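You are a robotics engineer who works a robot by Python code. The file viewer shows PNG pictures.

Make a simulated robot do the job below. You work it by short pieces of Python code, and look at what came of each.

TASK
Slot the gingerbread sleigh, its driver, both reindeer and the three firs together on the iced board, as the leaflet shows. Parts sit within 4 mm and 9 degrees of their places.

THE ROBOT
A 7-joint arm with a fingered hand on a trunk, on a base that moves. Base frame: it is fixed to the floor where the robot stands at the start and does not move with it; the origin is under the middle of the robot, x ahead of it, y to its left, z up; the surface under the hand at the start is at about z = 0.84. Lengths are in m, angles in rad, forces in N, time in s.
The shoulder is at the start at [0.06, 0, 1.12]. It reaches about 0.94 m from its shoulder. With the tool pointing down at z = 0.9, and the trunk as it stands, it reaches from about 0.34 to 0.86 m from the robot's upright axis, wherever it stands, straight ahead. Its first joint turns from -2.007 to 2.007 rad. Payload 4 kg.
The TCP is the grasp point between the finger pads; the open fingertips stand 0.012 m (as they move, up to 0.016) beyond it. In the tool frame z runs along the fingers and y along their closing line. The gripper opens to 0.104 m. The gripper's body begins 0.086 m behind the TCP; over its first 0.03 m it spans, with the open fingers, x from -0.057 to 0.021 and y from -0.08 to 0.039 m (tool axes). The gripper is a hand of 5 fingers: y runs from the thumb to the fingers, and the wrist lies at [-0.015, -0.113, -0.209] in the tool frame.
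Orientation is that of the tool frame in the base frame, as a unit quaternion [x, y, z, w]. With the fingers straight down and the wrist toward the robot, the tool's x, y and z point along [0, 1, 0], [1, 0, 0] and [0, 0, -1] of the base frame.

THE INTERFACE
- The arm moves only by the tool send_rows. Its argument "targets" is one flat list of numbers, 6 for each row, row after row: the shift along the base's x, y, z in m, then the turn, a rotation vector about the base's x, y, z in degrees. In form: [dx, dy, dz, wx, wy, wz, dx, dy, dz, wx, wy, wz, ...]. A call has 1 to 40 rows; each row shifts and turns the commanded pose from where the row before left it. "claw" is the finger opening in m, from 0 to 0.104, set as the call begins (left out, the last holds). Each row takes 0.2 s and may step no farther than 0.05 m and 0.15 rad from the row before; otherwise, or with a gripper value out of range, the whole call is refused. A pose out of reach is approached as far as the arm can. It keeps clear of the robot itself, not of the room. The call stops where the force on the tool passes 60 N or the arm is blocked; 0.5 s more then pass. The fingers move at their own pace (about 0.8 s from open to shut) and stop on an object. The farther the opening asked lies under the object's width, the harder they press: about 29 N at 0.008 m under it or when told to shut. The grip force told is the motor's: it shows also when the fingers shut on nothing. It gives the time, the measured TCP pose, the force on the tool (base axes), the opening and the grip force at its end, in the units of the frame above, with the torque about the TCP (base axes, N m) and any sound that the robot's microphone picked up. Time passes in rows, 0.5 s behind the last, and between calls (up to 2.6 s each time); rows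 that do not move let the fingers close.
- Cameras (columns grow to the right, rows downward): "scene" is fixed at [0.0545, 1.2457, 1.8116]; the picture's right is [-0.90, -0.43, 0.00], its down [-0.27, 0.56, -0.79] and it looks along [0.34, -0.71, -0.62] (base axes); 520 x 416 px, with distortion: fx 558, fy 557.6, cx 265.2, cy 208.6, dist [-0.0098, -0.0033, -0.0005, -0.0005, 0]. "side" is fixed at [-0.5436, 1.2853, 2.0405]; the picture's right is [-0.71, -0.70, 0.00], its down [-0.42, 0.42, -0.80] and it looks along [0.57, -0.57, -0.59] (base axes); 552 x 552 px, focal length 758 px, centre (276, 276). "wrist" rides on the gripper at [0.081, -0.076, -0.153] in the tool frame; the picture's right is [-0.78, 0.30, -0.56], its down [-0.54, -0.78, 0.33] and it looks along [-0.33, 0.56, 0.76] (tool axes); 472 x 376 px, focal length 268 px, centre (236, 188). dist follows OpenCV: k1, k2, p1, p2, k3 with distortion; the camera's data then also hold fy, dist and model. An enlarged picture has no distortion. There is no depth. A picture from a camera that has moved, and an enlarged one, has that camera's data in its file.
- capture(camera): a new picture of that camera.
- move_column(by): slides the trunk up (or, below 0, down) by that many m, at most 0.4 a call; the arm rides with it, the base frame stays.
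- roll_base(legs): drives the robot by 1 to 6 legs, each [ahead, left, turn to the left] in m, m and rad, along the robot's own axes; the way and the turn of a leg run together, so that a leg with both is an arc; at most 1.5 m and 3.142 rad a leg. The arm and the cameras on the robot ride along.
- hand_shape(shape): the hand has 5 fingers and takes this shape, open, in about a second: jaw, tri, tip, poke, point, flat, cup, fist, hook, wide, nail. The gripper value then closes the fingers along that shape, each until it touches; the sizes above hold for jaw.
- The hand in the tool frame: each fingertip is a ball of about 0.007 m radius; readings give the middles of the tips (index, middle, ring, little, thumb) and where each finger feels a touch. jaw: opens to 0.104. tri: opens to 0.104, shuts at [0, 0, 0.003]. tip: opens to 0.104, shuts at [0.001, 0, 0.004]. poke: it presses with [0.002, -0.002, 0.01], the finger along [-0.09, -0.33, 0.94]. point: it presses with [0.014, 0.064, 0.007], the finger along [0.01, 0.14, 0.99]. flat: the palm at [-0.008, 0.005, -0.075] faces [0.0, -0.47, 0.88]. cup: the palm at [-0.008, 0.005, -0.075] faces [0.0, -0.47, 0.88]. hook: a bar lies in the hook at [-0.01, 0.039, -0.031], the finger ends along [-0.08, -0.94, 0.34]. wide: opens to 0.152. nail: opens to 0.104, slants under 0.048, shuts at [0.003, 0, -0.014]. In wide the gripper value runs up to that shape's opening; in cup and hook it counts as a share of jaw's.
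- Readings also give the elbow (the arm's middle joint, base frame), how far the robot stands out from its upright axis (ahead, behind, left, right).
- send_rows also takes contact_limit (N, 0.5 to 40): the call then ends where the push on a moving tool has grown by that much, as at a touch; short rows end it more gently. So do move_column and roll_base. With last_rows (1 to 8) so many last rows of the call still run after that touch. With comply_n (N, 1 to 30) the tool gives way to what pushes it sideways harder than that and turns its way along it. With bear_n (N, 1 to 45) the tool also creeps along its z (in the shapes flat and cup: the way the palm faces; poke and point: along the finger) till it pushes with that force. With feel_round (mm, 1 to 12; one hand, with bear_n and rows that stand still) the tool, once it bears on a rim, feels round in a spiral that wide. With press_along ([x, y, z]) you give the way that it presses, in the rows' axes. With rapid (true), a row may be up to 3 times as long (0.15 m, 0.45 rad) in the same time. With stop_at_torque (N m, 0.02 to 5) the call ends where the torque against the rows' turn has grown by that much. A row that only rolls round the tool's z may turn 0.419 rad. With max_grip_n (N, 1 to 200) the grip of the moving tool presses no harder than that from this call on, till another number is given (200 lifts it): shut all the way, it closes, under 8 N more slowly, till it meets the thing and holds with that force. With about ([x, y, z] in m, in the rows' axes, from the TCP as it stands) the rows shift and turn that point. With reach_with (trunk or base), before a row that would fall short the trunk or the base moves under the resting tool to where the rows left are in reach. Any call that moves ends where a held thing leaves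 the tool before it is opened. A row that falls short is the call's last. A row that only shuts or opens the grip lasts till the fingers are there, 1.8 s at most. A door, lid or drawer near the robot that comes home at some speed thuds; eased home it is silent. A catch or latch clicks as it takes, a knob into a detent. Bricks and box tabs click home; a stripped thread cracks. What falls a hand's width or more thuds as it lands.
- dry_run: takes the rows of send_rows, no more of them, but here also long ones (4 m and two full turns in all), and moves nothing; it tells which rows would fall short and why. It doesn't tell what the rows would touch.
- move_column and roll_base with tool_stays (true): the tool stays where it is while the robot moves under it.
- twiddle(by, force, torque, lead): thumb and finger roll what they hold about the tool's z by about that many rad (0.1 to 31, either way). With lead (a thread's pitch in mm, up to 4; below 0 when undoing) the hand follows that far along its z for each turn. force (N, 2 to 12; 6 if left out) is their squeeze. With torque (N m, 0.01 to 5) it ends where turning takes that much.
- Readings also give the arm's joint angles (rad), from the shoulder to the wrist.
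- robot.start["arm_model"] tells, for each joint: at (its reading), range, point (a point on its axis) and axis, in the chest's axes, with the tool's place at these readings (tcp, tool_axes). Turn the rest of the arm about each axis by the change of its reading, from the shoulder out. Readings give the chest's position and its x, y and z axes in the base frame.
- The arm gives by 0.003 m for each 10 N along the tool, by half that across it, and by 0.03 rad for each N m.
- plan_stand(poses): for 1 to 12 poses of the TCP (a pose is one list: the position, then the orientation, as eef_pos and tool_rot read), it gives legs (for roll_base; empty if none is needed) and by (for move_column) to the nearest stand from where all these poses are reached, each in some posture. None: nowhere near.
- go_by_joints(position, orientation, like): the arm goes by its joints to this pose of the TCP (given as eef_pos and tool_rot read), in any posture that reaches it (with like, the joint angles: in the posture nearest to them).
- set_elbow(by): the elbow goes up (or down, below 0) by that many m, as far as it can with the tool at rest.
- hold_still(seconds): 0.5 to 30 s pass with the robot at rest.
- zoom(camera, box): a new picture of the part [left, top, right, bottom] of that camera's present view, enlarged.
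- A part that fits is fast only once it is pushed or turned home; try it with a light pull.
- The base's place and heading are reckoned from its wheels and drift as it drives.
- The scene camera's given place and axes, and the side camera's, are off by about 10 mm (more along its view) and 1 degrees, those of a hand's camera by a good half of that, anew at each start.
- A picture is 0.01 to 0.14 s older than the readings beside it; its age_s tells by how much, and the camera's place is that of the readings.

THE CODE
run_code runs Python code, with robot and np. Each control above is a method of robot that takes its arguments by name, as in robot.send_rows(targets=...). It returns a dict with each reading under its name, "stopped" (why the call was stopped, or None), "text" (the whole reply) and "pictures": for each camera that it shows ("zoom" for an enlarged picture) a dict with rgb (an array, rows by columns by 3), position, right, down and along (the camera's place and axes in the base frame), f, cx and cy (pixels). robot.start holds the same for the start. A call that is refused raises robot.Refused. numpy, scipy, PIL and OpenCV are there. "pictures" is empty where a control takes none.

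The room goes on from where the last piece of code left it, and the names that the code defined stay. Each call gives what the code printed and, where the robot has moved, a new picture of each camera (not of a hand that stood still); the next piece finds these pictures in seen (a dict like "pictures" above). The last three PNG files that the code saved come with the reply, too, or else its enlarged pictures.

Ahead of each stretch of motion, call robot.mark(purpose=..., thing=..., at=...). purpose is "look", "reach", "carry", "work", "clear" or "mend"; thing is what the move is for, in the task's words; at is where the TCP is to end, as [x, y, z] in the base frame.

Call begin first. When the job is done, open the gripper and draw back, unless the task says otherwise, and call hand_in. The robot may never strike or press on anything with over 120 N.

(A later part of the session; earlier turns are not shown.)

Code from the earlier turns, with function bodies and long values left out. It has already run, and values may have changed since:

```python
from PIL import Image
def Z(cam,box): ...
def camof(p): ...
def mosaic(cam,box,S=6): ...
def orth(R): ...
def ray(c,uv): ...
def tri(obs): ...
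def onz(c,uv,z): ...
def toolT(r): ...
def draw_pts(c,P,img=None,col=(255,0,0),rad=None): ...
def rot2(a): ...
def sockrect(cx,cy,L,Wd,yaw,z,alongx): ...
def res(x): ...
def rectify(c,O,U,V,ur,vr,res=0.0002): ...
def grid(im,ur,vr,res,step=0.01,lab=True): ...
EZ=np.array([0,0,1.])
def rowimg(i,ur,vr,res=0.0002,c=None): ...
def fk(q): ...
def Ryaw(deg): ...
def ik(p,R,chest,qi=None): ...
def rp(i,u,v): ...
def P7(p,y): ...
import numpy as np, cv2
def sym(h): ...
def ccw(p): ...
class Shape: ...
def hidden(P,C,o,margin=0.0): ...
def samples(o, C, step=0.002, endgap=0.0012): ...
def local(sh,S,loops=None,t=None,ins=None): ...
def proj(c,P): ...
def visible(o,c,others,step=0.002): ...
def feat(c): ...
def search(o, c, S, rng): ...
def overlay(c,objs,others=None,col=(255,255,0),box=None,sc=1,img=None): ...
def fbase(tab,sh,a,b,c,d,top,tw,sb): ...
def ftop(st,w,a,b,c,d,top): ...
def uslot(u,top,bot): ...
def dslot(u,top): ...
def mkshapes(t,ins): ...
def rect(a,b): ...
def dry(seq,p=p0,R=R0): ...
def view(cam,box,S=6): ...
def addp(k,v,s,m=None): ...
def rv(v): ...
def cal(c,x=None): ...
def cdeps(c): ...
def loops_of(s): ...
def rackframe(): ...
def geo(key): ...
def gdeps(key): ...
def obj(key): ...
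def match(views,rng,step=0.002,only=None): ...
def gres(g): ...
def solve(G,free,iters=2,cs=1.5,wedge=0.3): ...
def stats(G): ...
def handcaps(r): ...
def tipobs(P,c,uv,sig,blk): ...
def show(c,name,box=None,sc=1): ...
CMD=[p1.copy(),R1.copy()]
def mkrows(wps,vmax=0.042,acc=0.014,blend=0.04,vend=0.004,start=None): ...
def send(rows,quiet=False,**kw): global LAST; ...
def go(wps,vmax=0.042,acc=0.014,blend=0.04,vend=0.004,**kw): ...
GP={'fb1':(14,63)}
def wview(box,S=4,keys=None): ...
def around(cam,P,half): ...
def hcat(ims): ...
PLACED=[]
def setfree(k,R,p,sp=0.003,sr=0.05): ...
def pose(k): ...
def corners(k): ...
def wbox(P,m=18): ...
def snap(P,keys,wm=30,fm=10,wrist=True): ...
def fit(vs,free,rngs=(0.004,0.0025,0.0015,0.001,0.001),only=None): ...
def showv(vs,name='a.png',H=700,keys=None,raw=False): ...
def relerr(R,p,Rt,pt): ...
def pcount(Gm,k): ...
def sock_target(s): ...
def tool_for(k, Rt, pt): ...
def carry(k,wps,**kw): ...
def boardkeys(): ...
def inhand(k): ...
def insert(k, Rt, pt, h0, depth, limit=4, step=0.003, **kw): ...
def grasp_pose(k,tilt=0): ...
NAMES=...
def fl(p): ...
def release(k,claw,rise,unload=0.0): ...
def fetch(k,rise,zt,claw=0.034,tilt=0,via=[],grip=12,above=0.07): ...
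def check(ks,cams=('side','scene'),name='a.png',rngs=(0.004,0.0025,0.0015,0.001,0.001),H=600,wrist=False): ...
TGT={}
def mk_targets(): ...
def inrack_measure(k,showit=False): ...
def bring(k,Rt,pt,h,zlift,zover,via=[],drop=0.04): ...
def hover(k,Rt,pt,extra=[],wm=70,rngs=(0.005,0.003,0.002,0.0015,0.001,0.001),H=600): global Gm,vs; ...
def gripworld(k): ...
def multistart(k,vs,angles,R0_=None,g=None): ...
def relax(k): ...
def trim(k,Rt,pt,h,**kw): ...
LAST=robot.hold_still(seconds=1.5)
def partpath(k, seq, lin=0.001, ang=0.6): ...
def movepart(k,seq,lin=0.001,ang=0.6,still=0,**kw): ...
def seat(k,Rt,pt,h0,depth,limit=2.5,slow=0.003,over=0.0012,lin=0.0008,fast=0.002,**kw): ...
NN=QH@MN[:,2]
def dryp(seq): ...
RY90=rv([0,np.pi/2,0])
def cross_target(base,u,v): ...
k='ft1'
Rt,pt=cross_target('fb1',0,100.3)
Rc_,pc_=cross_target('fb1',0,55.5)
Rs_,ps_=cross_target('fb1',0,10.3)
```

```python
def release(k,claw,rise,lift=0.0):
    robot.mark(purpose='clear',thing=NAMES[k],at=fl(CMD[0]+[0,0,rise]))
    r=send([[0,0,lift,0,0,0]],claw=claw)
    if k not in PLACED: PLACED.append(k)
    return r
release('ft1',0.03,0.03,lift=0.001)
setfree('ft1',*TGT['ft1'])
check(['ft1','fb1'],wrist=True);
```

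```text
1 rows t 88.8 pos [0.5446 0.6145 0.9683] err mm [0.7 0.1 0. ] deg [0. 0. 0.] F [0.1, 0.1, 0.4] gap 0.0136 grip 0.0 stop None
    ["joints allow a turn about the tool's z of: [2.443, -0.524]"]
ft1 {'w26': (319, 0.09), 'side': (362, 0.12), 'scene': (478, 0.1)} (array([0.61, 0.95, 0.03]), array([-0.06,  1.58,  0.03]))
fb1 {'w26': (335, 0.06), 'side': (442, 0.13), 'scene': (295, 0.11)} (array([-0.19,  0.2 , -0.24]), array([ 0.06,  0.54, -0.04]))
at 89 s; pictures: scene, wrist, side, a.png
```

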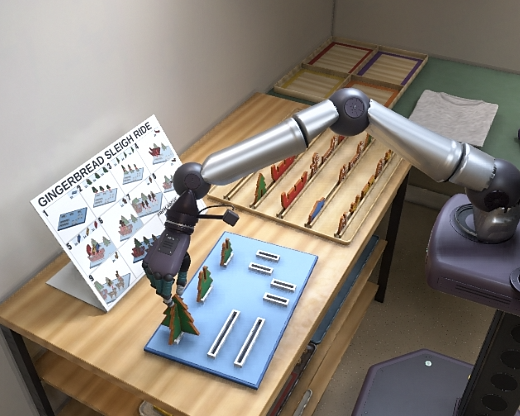

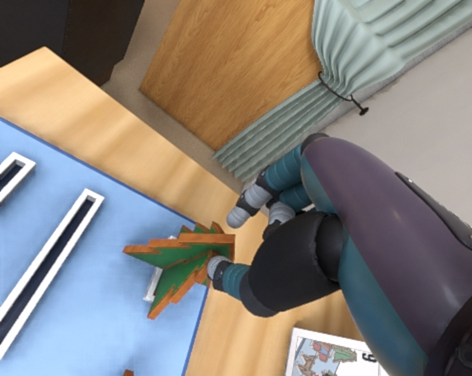

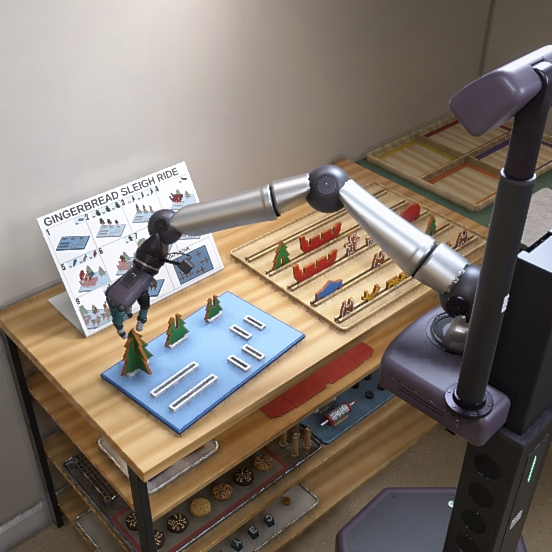

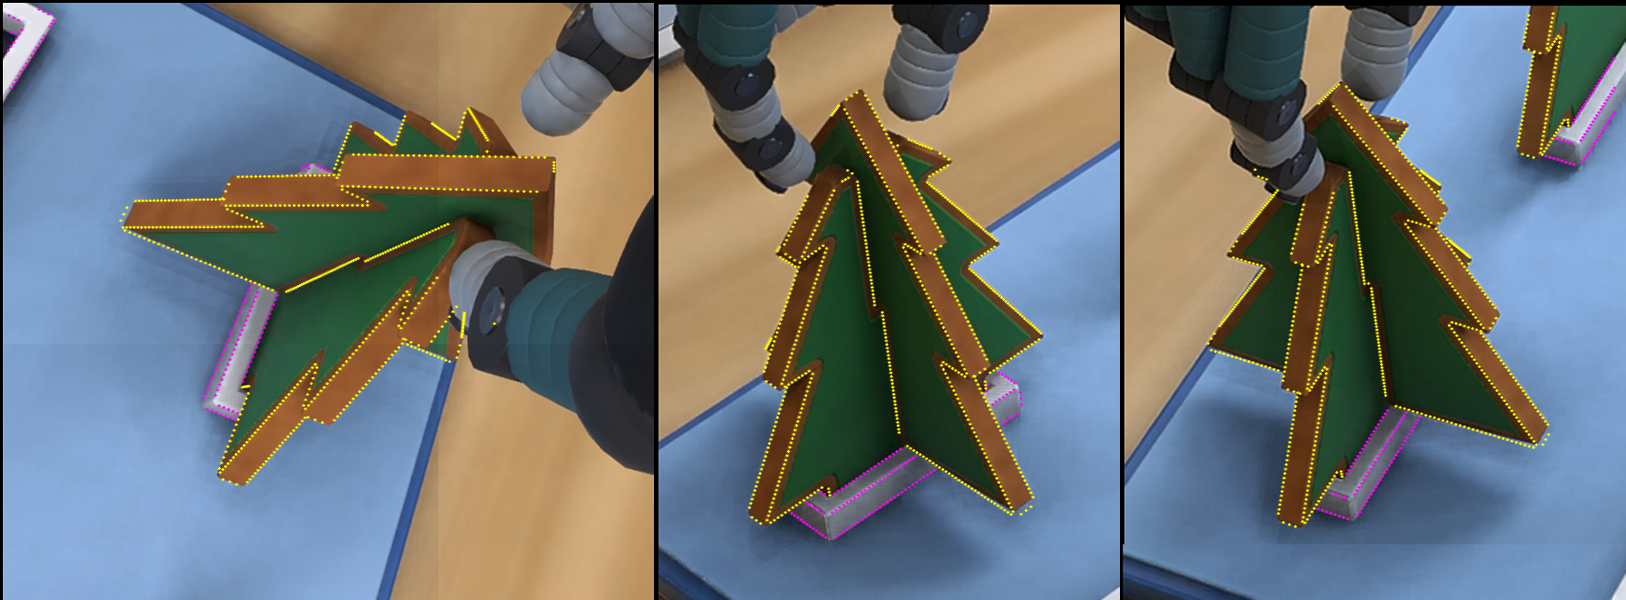

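```python
for j,b,v in (('ft1','fb1',11),('ft2','fb2',11),('ft3','fb3',11)): TGT[j]=(TGT[b][0]@RY90,TGT[b][1]+[0,0,v/1000])
GRK=np.array([-0.0012,-0.0012,0.0025])
k='ft2';fetch(k,0.03,1.02,claw=0.03,grip=15,above=0.06)
inrack_measure(k,True)
```

```text
20 rows t 94.2 pos [0.5947 0.1002 0.9267] err mm [1.  0.2 0.7] deg [ 0.04 -0.16 -0.02] F [0.0, -0.8, 0.9] gap 0.0314 grip 0.0 stop None
    ["joints allow a turn about the tool's z of: [2.967, -3.142]"]
1 rows t 96.3 pos [0.5947 0.1    0.9261] err mm [1.  0.  0.1] deg [-0.04 -0.08  0.13] F [0.1, 0.2, -0.3] gap 0.0014 grip 15.0 stop None
    ['mean force: [-0.14, -0.04, 0.21]', 'touch: [[0.0006, 0.0014, 0.0037], -, -, -, [0.0, -0.0043, 0.0024]]', "joints allow a turn about the tool's z of: [2.967, -3.142]"]
at rack {'w27': (261, 0.08), 'side': (308, 0.08), 'scene': (261, 0.05)} (array([-0.1 ,  0.65, -0.25]), array([-1.32,  0.45, -0.09])) (array([-1.3, -6.9, 80.9]), array([ 5.64,  0.06, -4.76]))
at 96 s; pictures: scene, wrist, side, b.png
```

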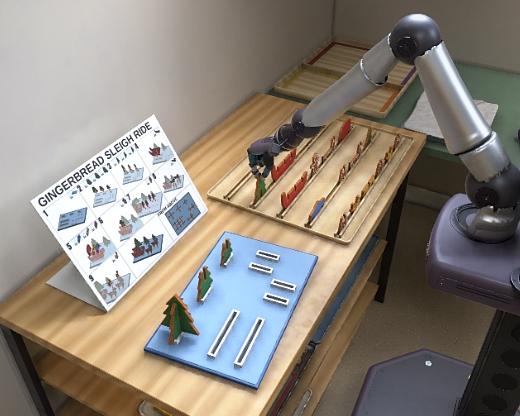

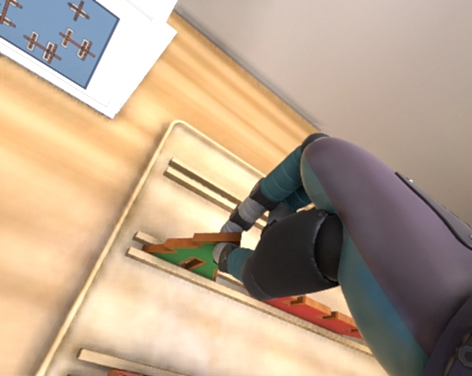

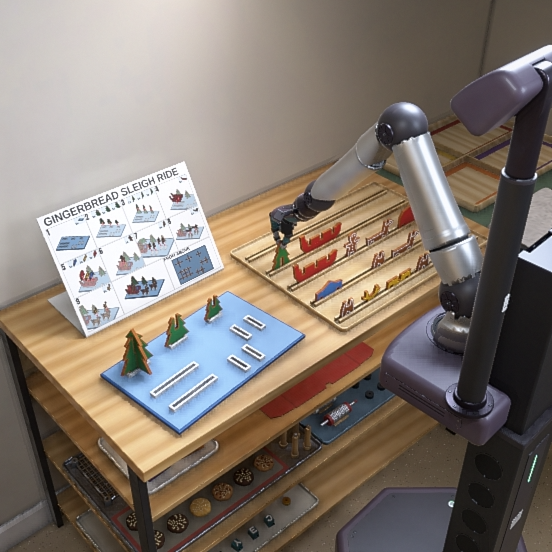

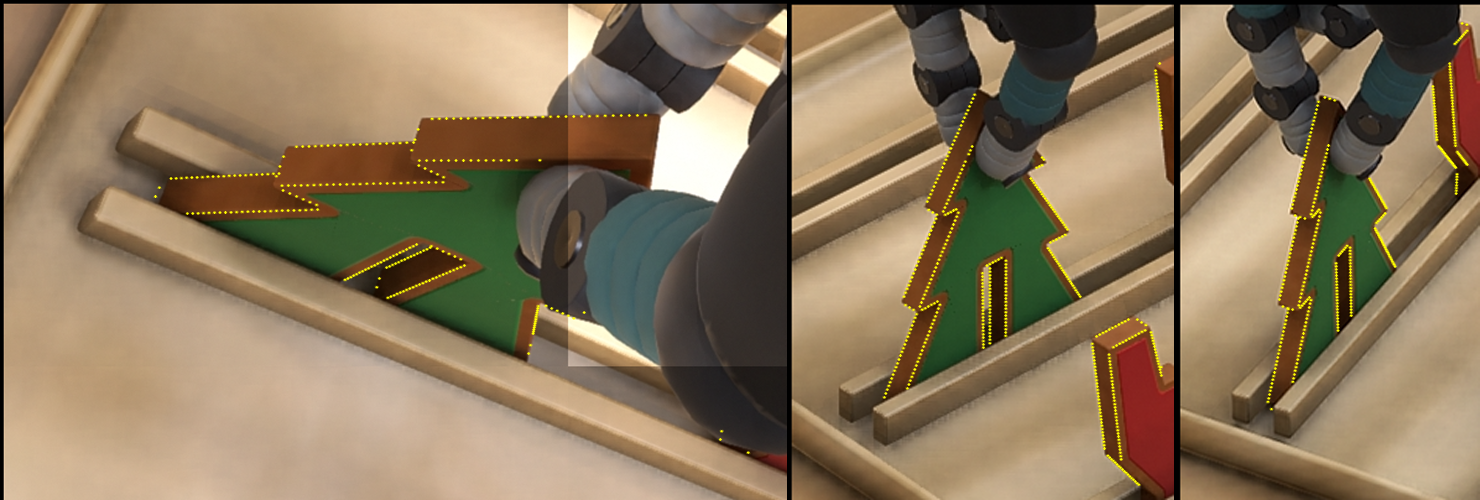

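```python
def relax(k,f=0.5):
    R,p=pose(k);g=gripworld(k);n=CMD[1]@NN;a=np.cross(R[:,2],n)*f;D=rv(a);setfree(k,D@R,g+D@(p-g))
relax(k,0.6);EB=np.array([0.0,0,0.0])
Rt,pt=cross_target('fb2',0,82.4)
bring(k,Rt,pt,0.005,0.115,0.022)
hover(k,Rt,pt,extra=['fb2'],rngs=(0.007,0.005,0.003,0.002,0.001,0.001));print(LAST['joint angles'],LAST['elbow'])
```

```text
20 rows t 101.1 pos [0.5505 0.4946 1.0211] err mm [ 1.5  2.3 -0.9] deg [ 0.09  0.17 -0.09] F [0.3, -0.8, -0.4] gap 0.0001 grip 14.9 stop None
    ['touch: [[0.0016, 0.0021, 0.0038], -, -, -, [0.0001, -0.005, 0.0028]]', "joints allow a turn about the tool's z of: [3.142, -0.873]"]
ft2 {'w28': (325, 0.08), 'side': (434, 0.13), 'scene': (449, 0.11)} ERR (array([0.2 , 5.26, 2.12]), array([-1.6 ,  1.26, -0.25])) sd [0.05 0.05 0.07 0.05 0.06 0.07] view [ 0.5 -1.3 -0.8 -1.2 -1.8 -0.3] inhand (array([-1.8, -8.8, 80.7]), array([ 6.45,  0.32, -5.73]))
    fb2 {'w28': (175, 0.09), 'side': (398, 0.11), 'scene': (302, 0.11)} (array([-0.26,  0.08, -0.08]), array([ 0.1 , -0.02,  0.11]))
[0.07, 0.981, 0.827, 1.121, 0.012, 0.909, -1.192] [0.3004, 0.1463, 1.3136]
at 101 s; pictures: scene, wrist, side, a.png
```

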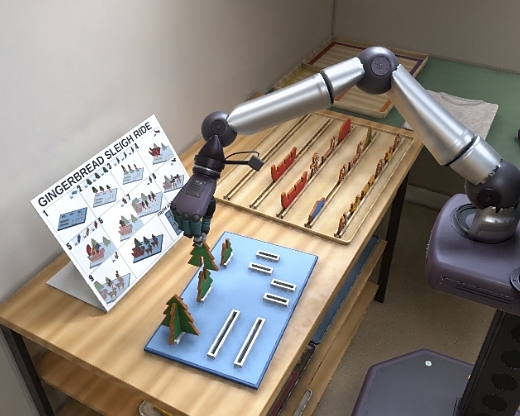

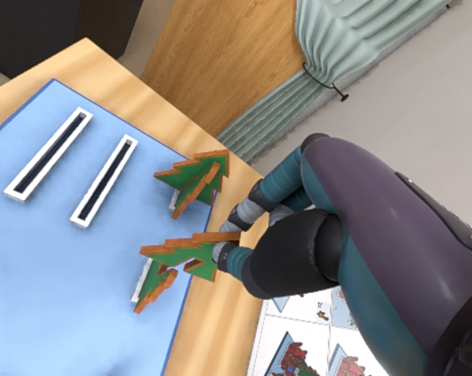

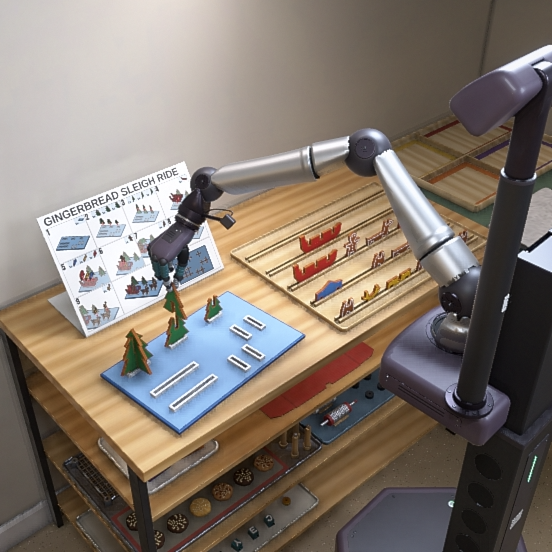

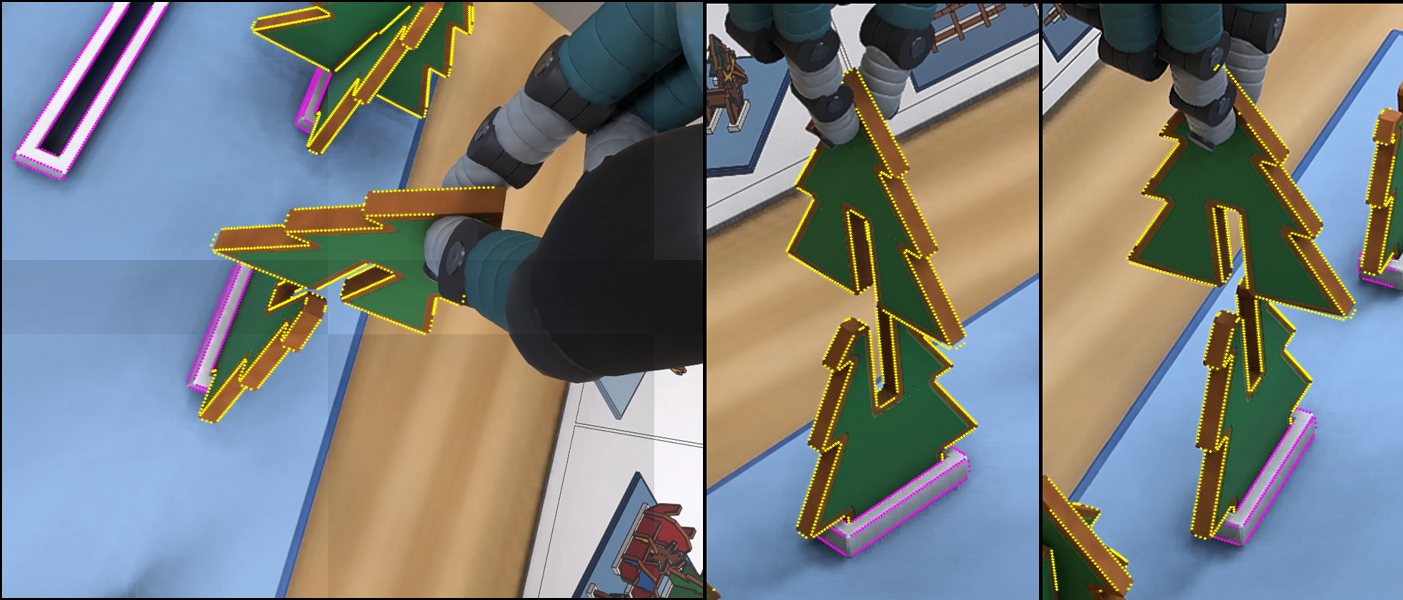

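```python
Rt,pt=cross_target('fb2',0,82.4);Rc_,pc_=cross_target('fb2',0,46.5)
movepart(k,[(Rt,pt+[0,0,0.001],0.0012),(Rt,pt-[0,0,0.004],0.0025),(Rc_,pc_+[0,0,0.007],0.005),(Rc_,pc_+[0,0,0.003],0.002)],ang=0.8,contact_limit=3)
hover(k,Rc_,pc_,extra=['fb2'])
```

```text
13 rows t 104.2 pos [0.5497 0.4925 0.9834] err mm [ 1.3  0.2 -0.7] deg [-0.15 -0.1   0.34] F [-0.2, -0.9, 0.4] gap 0.0001 grip 14.6 stop None
    ['touch: [[0.0023, 0.0018, 0.0038], -, -, -, [0.0016, -0.005, 0.003]]', "joints allow a turn about the tool's z of: [3.316, -1.047]"]
ft2 {'w29': (260, 0.08), 'side': (373, 0.11), 'scene': (393, 0.11)} ERR (array([-0.21,  2.99,  1.56]), array([-0.3 ,  0.21,  0.13])) sd [0.05 0.06 0.07 0.05 0.06 0.08] view [ 0.1 -1.2  0.1 -1.6 -1.5 -0.8] inhand (array([ -1.7, -10.4,  80.5]), array([ 6.74,  0.19, -5.95]))
    fb2 {'w29': (180, 0.06), 'side': (238, 0.17), 'scene': (166, 0.08)} (array([-0.24,  0.09, -0.04]), array([ 0.06, -0.15,  0.08]))
at 104 s; pictures: scene, wrist, side, a.png
```

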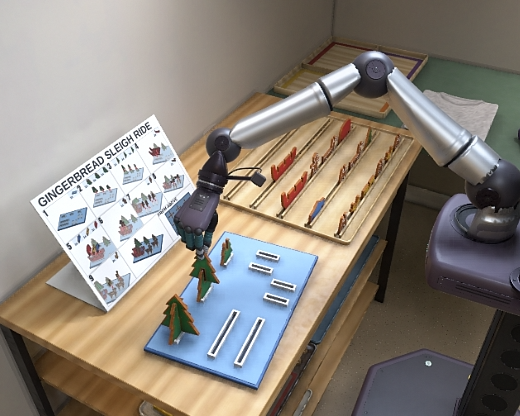

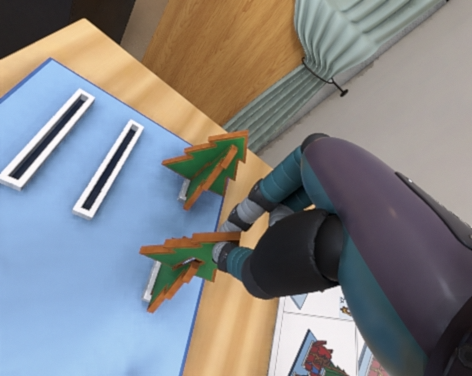

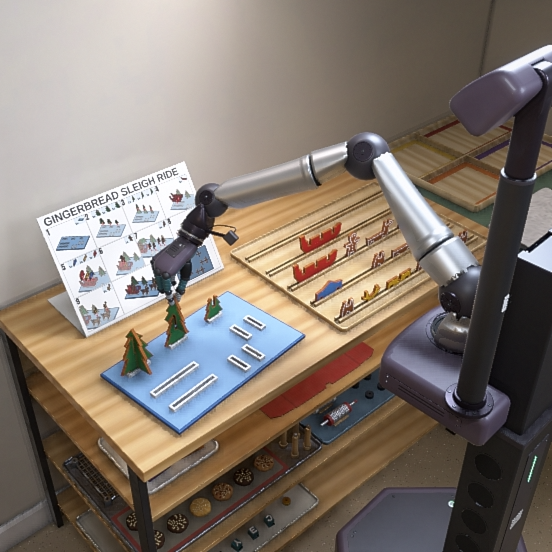

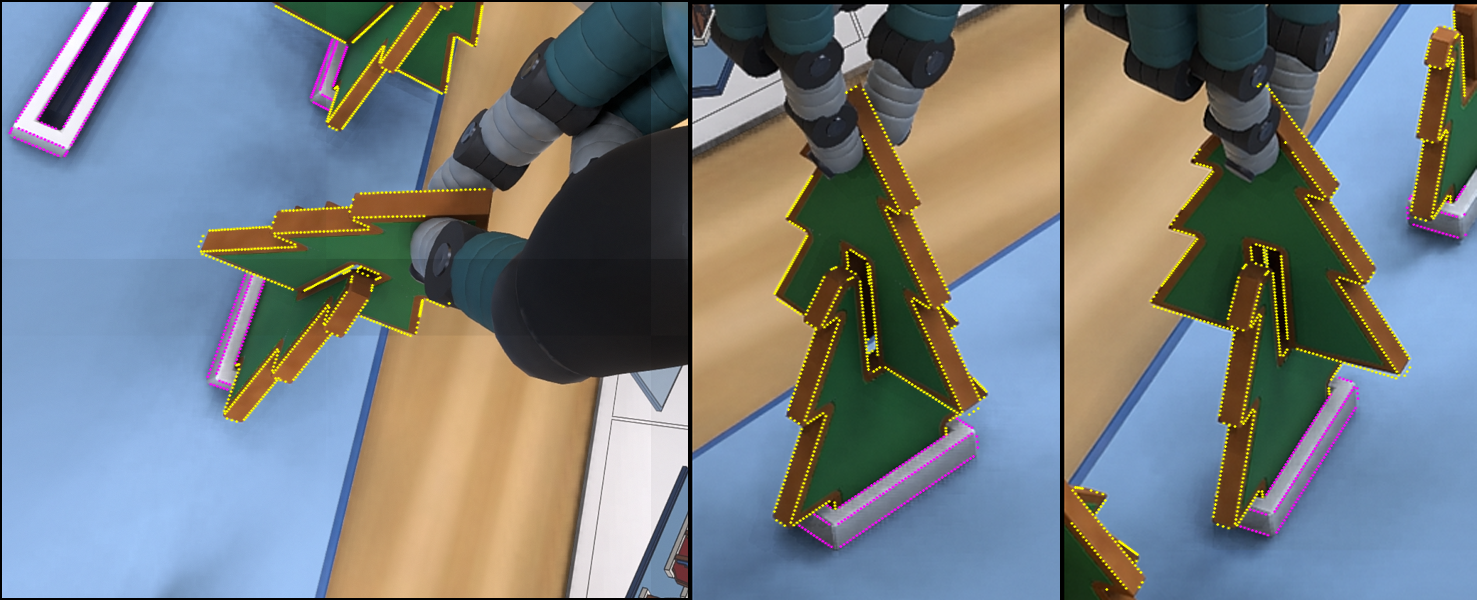

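```python
Rc_,pc_=cross_target('fb2',0,46.5);Rs_,ps_=cross_target('fb2',0,11)
movepart(k,[(Rc_,pc_+[0,0,0.002],0.0006),(Rc_,pc_-[0,0,0.003],0.0012),(Rs_,ps_+[0,0,0.008],0.0045),(Rs_,ps_+[0,0,0.0042],0.0019)],contact_limit=3)
hover(k,Rs_,ps_,extra=['fb2'])
```

```text
17 rows t 108.0 pos [0.5499 0.4936 0.9496] err mm [ 1.2  0.2 -0.2] deg [-0.2   0.13  0.01] F [-1.1, 0.2, 0.4] gap 0.0002 grip 14.2 stop None
    ['touch: [[0.0022, 0.0015, 0.0039], -, -, -, [0.0025, -0.0062, 0.0041]]', "joints allow a turn about the tool's z of: [3.316, -1.047]"]
ft2 {'w30': (254, 0.09), 'side': (236, 0.12), 'scene': (360, 0.09)} ERR (array([-0.43,  4.81, -0.29]), array([ 0.46, -5.77,  0.36])) sd [0.05 0.06 0.07 0.06 0.07 0.09] view [-0.4 -1.   0.2 -1.3  0.5  1.4] inhand (array([ -1.2, -10.1,  79.9]), array([ 6.26, -0.48, -0.2 ]))
    fb2 {'w30': (214, 0.07), 'side': (319, 0.14), 'scene': (140, 0.11)} (array([-0.21,  0.24,  0.36]), array([ 0.4 , -0.09,  0.03]))
at 108 s; pictures: scene, wrist, side, a.png
```

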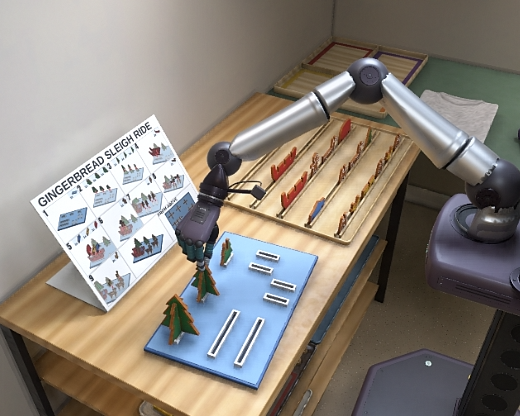

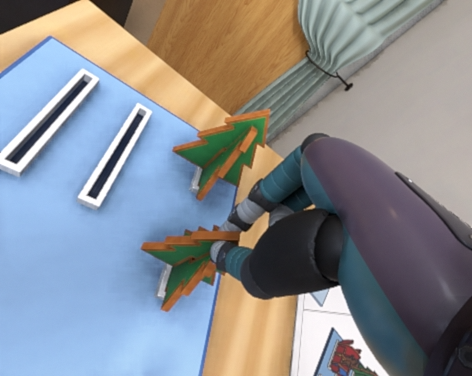

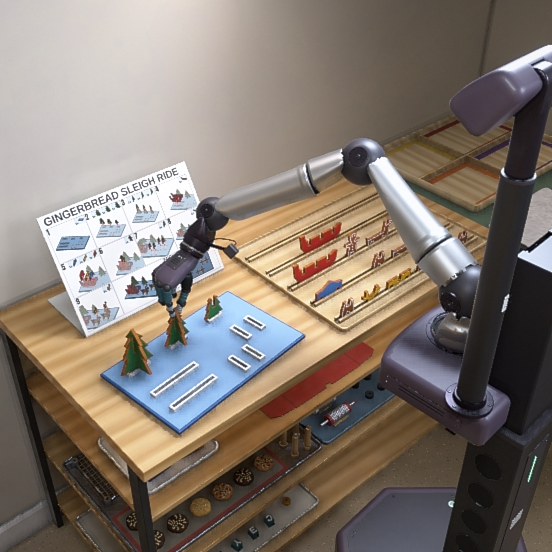

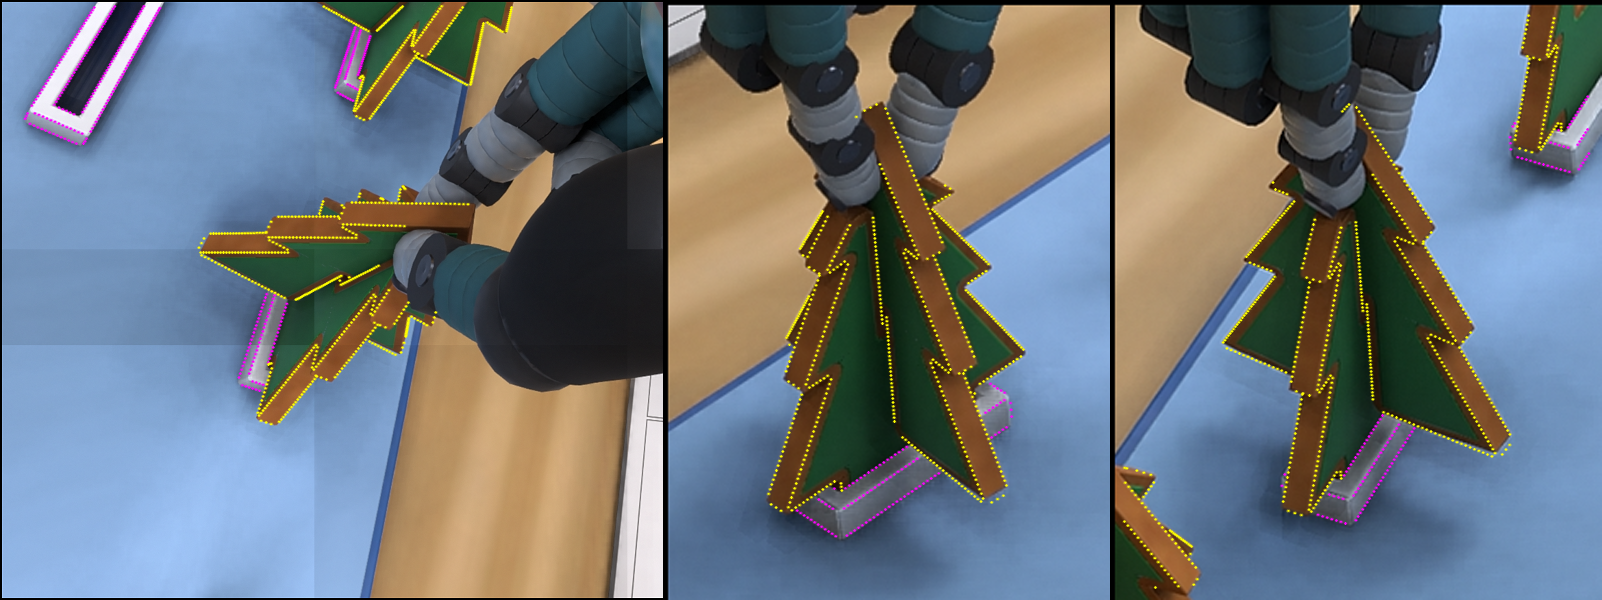

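```python
Rs_,ps_=cross_target('fb2',0,11)
movepart(k,[(Rs_,ps_+[0,0,0.0058])],ang=1.5,contact_limit=3)
hover(k,Rs_,ps_,extra=['fb2'])
```

```text
4 rows t 109.2 pos [0.5505 0.4951 0.951 ] err mm [1.4 1.5 0.1] deg [ 0.06 -0.08  0.04] F [-0.2, 0.2, 0.0] gap 0.0002 grip 15.0 stop None
    ['touch: [[0.0018, 0.0013, 0.0038], -, -, -, [0.0007, -0.005, 0.0033]]', "joints allow a turn about the tool's z of: [3.316, -0.873]"]
ft2 {'w31': (255, 0.09), 'side': (298, 0.1), 'scene': (361, 0.08)} ERR (array([-0.13,  4.89, -0.7 ]), array([ 0.07,  1.7 , -0.27])) sd [0.05 0.06 0.07 0.06 0.07 0.1 ] view [ 0.9 -1.7 -0.4 -2.8 -1.   0.8] inhand (array([-1.1, -9.5, 80.9]), array([ 6.2 , -0.12, -1.89]))
    fb2 {'w31': (221, 0.08), 'side': (314, 0.16), 'scene': (142, 0.12)} (array([-0.63,  0.33,  0.37]), array([ 0.1 , -0.03,  0.04]))
at 109 s; pictures: scene, wrist, side, a.png
```

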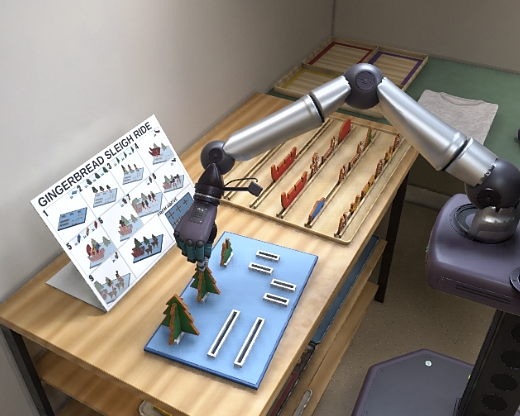

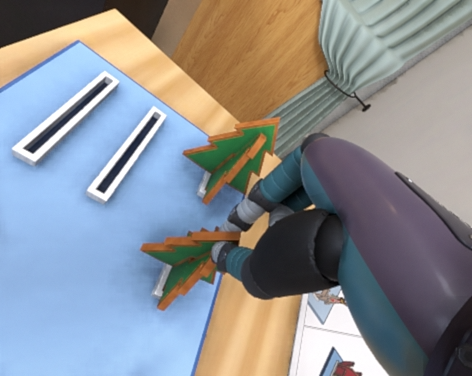

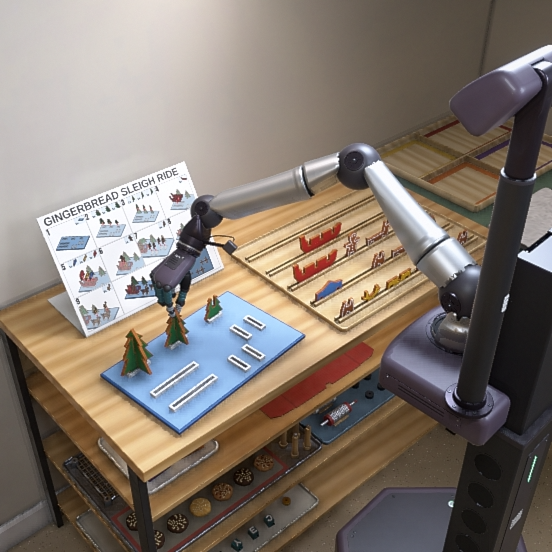

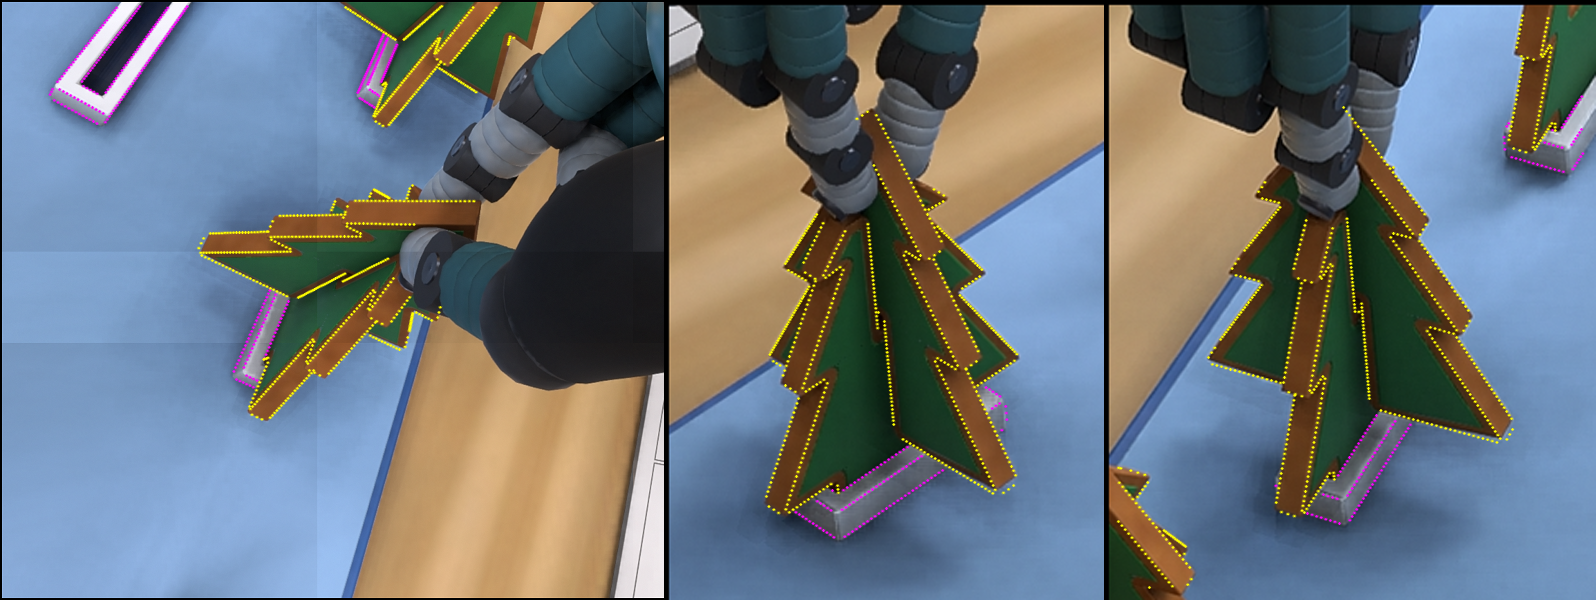

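```python
release('ft2',0.03,0.03)
setfree('ft2',*TGT['ft2'])
check(['ft2','fb2'],wrist=True);
```

```text
1 rows t 110.7 pos [0.5509 0.4948 0.9511] err mm [1.8 1.2 0.2] deg [ 0.06 -0.08 -0.07] F [0.5, -0.1, 0.1] gap 0.0336 grip 0.0 stop None
    ['mean force: [0.07, 0.0, -0.1]', "joints allow a turn about the tool's z of: [3.316, -0.873]"]
ft2 {'w32': (253, 0.08), 'side': (298, 0.11), 'scene': (365, 0.08)} (array([-0.23,  0.03,  0.12]), array([-0.11, -0.19,  0.03]))
fb2 {'w32': (245, 0.08), 'side': (327, 0.13), 'scene': (143, 0.08)} (array([-0.39,  0.16,  0.01]), array([ 0.11,  0.04, -0.  ]))
at 111 s; pictures: scene, wrist, side, a.png
```

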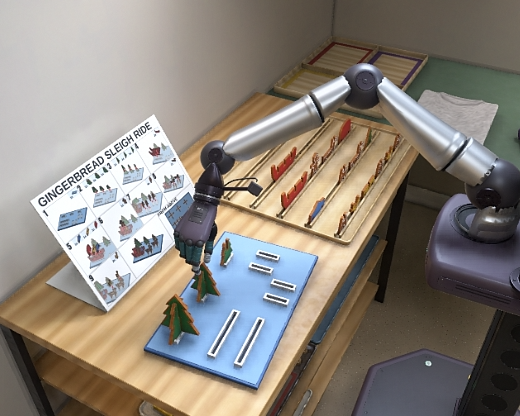

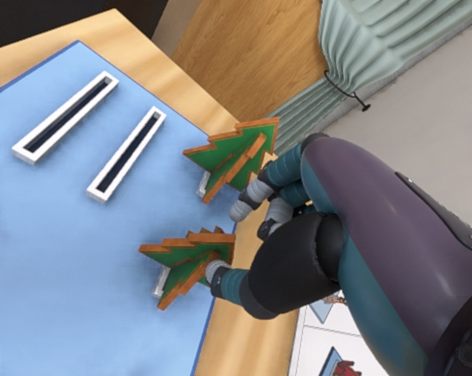

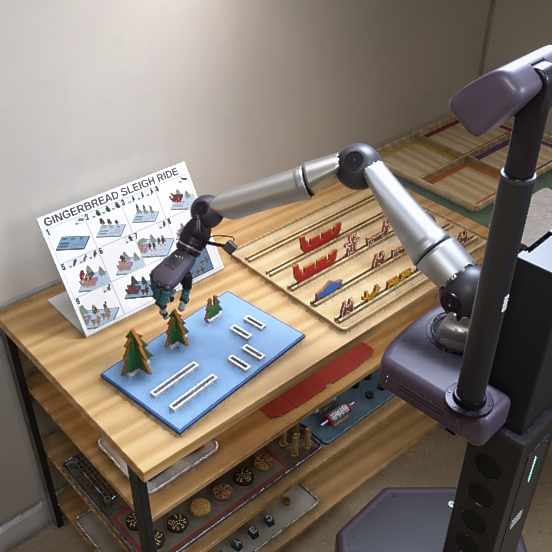

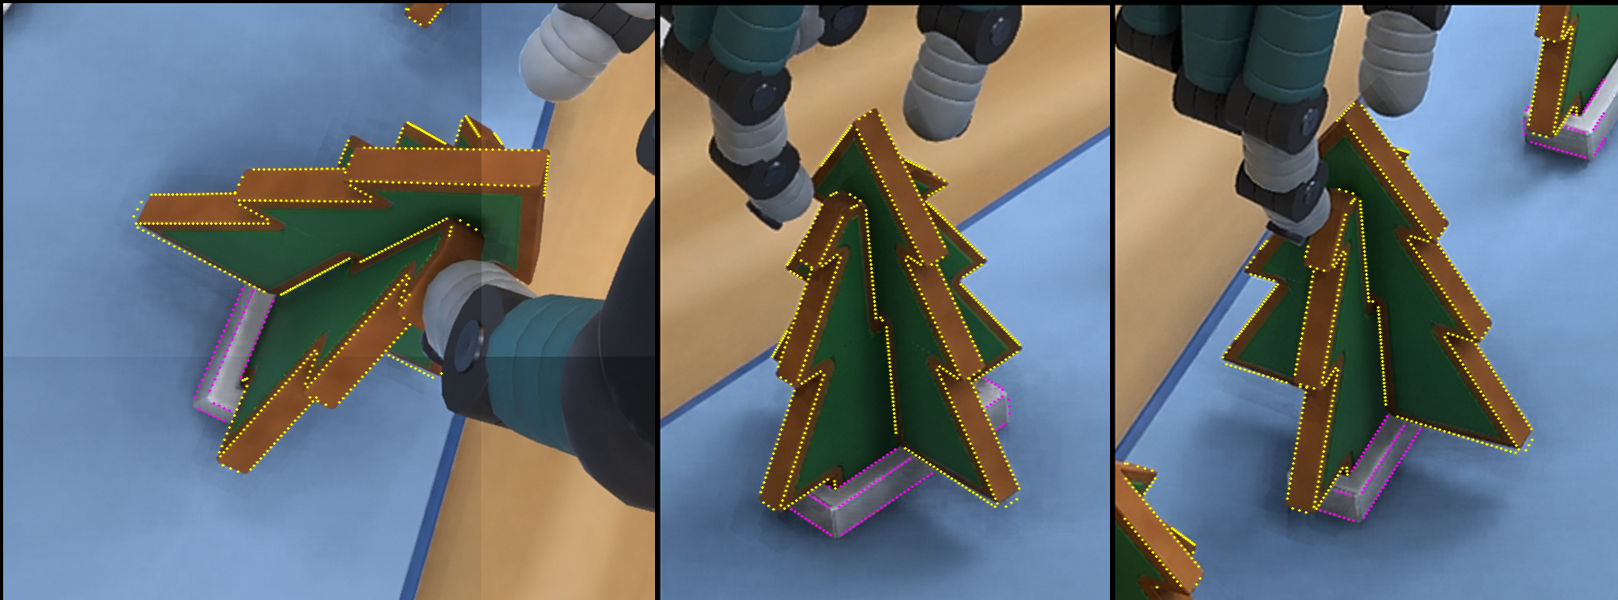

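```python
GP['ft3']=(0,63.7)
k='ft3';fetch(k,0.03,0.995,claw=0.03,grip=15,above=0.06)
inrack_measure(k,True);
```

```text
26 rows t 117.1 pos [ 0.3991 -0.3004  0.9117] err mm [1.2 2.9 1.3] deg [-0.04  0.08  0.46] F [-0.7, 0.6, 0.9] gap 0.0336 grip 0.1 stop None
    ["joints allow a turn about the tool's z of: [3.316, -1.571]"]
1 rows t 119.1 pos [ 0.3988 -0.3006  0.9117] err mm [0.9 2.7 1.3] deg [-0.04  0.08  0.46] F [-0.3, 0.7, 0.5] gap 0.0052 grip 15.0 stop None
    ['mean force: [0.09, -0.06, -0.08]', 'touch: [[0.0049, 0.003, 0.0029], -, -, -, [0.0019, -0.0039, 0.0035]]', "joints allow a turn about the tool's z of: [3.316, -1.571]"]
at rack {'w33': (172, 0.15), 'side': (196, 0.1), 'scene': (55, 0.08)} (array([-0.27,  0.6 ,  0.05]), array([-2.34,  0.97,  1.28])) (array([-1.1, -6. , 65.4]), array([ 6.6 , -1.33, -5.31]))
at 119 s; pictures: scene, wrist, side, b.png
```

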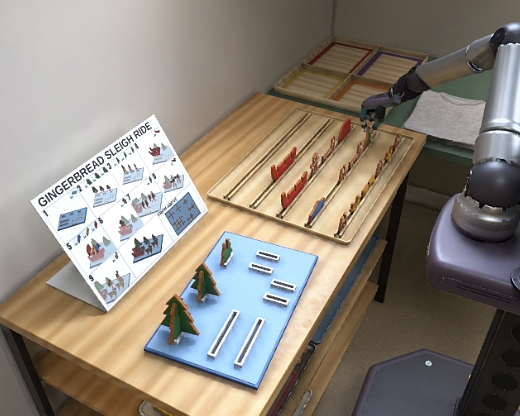

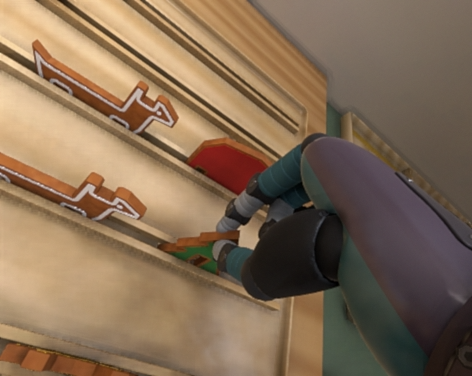

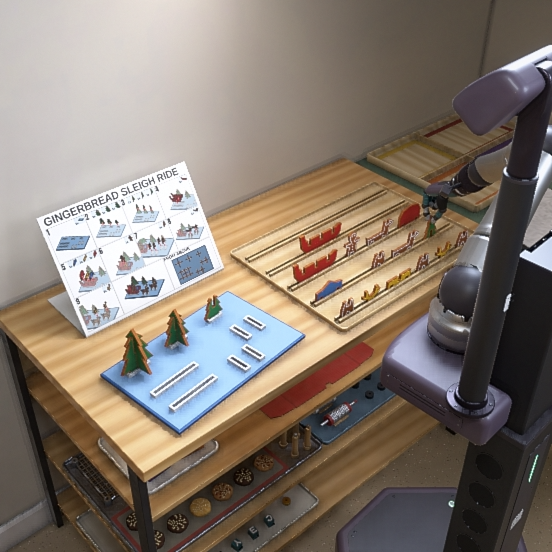

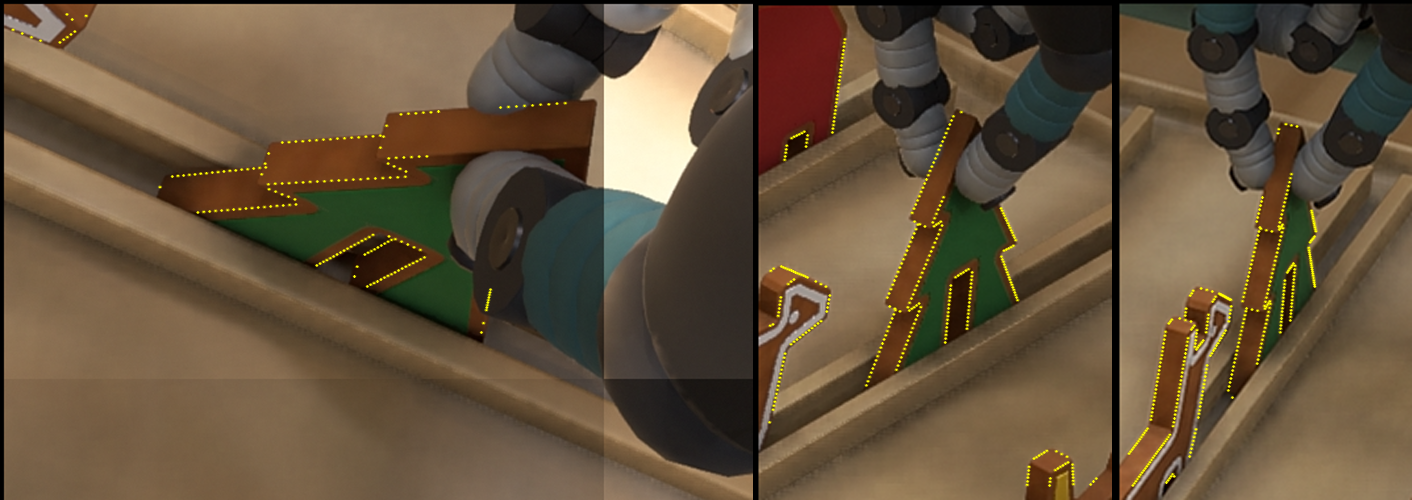

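```python
def tips_on(k):
    p,R=toolT(LAST);Rp,pp_=pose(k);t=p+np.array(LAST['fingertips'])[[0,4]]@R.T
    tl=[l for l in LAST['text'].split('\n') if l.startswith('touch')]
    print('tips in part frame',np.round((t-pp_)@Rp*1000,1),LAST['fingertips'][0],LAST['fingertips'][4],tl)
    if tl:
        tt=np.array([a for a in eval(tl[0][7:].replace('-,','').replace(', -]',']'))]);print('touch',np.round((p+tt@R.T-pp_)@Rp*1000,1))
tips_on(k)
w=wview([200,200,280,280],6);Image.fromarray(cv2.resize(w['img'],None,fx=2,fy=2,interpolation=cv2.INTER_CUBIC)).save('a.png')
```

```text
tips in part frame [[-7.4 64.8 -7.5]
 [-4.3 63.1  8.6]] [0.0059, 0.0075, 0.0033] [0.0014, -0.0084, 0.0031] ['touch: [[0.0049, 0.003, 0.0029], -, -, -, [0.0019, -0.0039, 0.0035]]']
touch [[-6.8 64.7 -2.9]
 [-4.4 63.3  4.1]]
at 119 s; pictures: a.png
```

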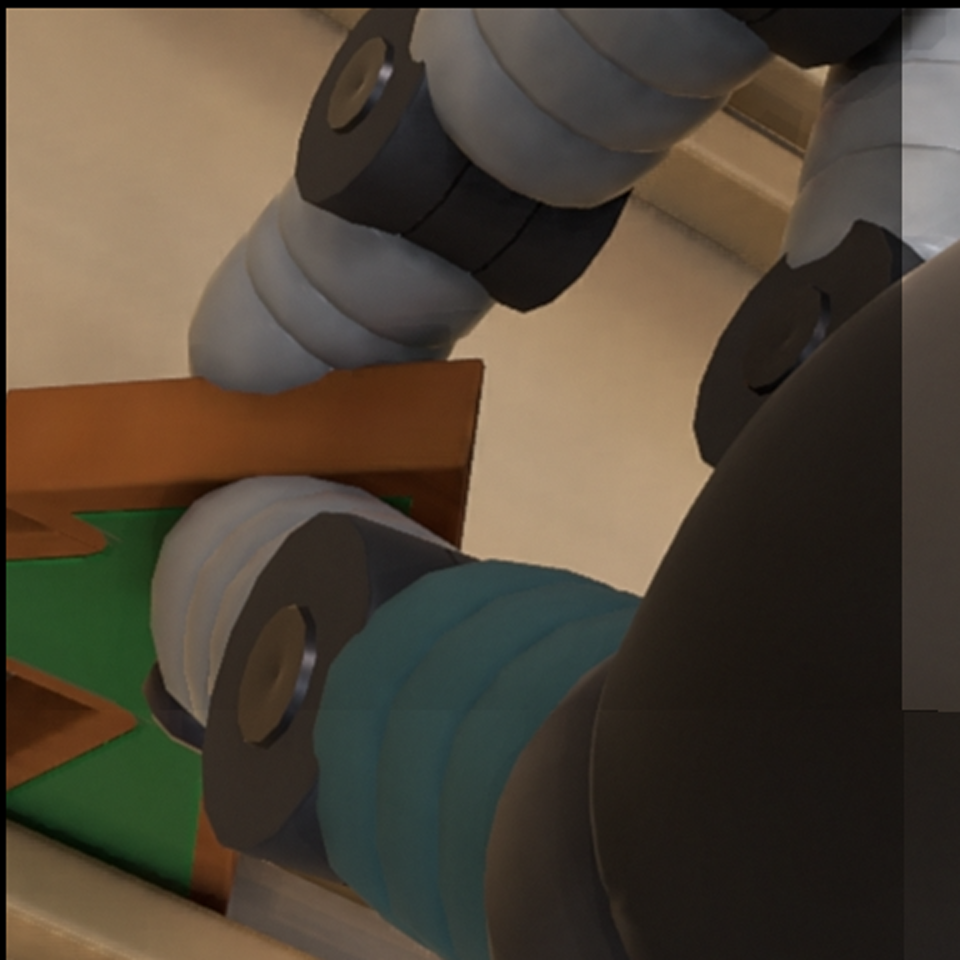

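```python
O_,A_,B_=rackframe()
d=B_*0.004-A_*0.0012-EZ*0.0012
robot.mark(purpose='mend',thing=NAMES[k],at=fl(CMD[0]+d))
send([[0]*6],claw=0.018)
send([np.r_[d/2,0,0,0]]*2)
send([[0]*6],claw=0.0,max_grip_n=15)
o=obj(('rack',k));setfree(k,o['R'],o['p']);inrack_measure(k,True);tips_on(k)
```

```text
1 rows t 120.5 pos [ 0.3989 -0.3004  0.9118] err mm [1.  2.9 1.4] deg [-0.04  0.08  0.46] F [-0.4, -0.2, 0.4] gap 0.0192 grip 0.0 stop None
    ['mean force: [0.02, -0.18, -0.29]', "joints allow a turn about the tool's z of: [3.316, -1.571]"]
2 rows t 121.3 pos [ 0.3983 -0.3048  0.9091] err mm [ 1.9  2.4 -0.1] deg [-0.04  0.08  0.46] F [-0.8, -0.1, -0.2] gap 0.0192 grip 0.0 stop None
    ["joints allow a turn about the tool's z of: [3.316, -1.571]"]
1 rows t 123.0 pos [ 0.3984 -0.3046  0.9089] err mm [ 2.   2.6 -0.3] deg [-0.04  0.08  0.46] F [-0.5, 0.1, -0.7] gap 0.0011 grip 15.6 stop None
    ['mean force: [0.14, 0.14, 0.21]', 'touch: [[0.0012, 0.002, 0.0035], -, -, -, [-0.0007, -0.0047, 0.0027]]', "joints allow a turn about the tool's z of: [3.316, -1.571]"]
at rack {'w35': (196, 0.12), 'side': (198, 0.1), 'scene': (67, 0.06)} (array([-0.4 ,  0.74, -0.05]), array([-1.2 ,  1.18,  0.26])) (array([ 3.1, -4.9, 64.2]), array([ 5.5 , -0.26, -5.48]))
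tips in part frame [[ 0.3 60.9 -6.6]
 [-0.2 60.1  9. ]] [0.001, 0.0059, 0.0038] [0.0002, -0.0097, 0.0031] ['touch: [[0.0012, 0.002, 0.0035], -, -, -, [-0.0007, -0.0047, 0.0027]]']
touch [[-0.2 60.8 -2.7]
 [ 1.1 61.   4.2]]
at 123 s; pictures: scene, wrist, side, b.png
```

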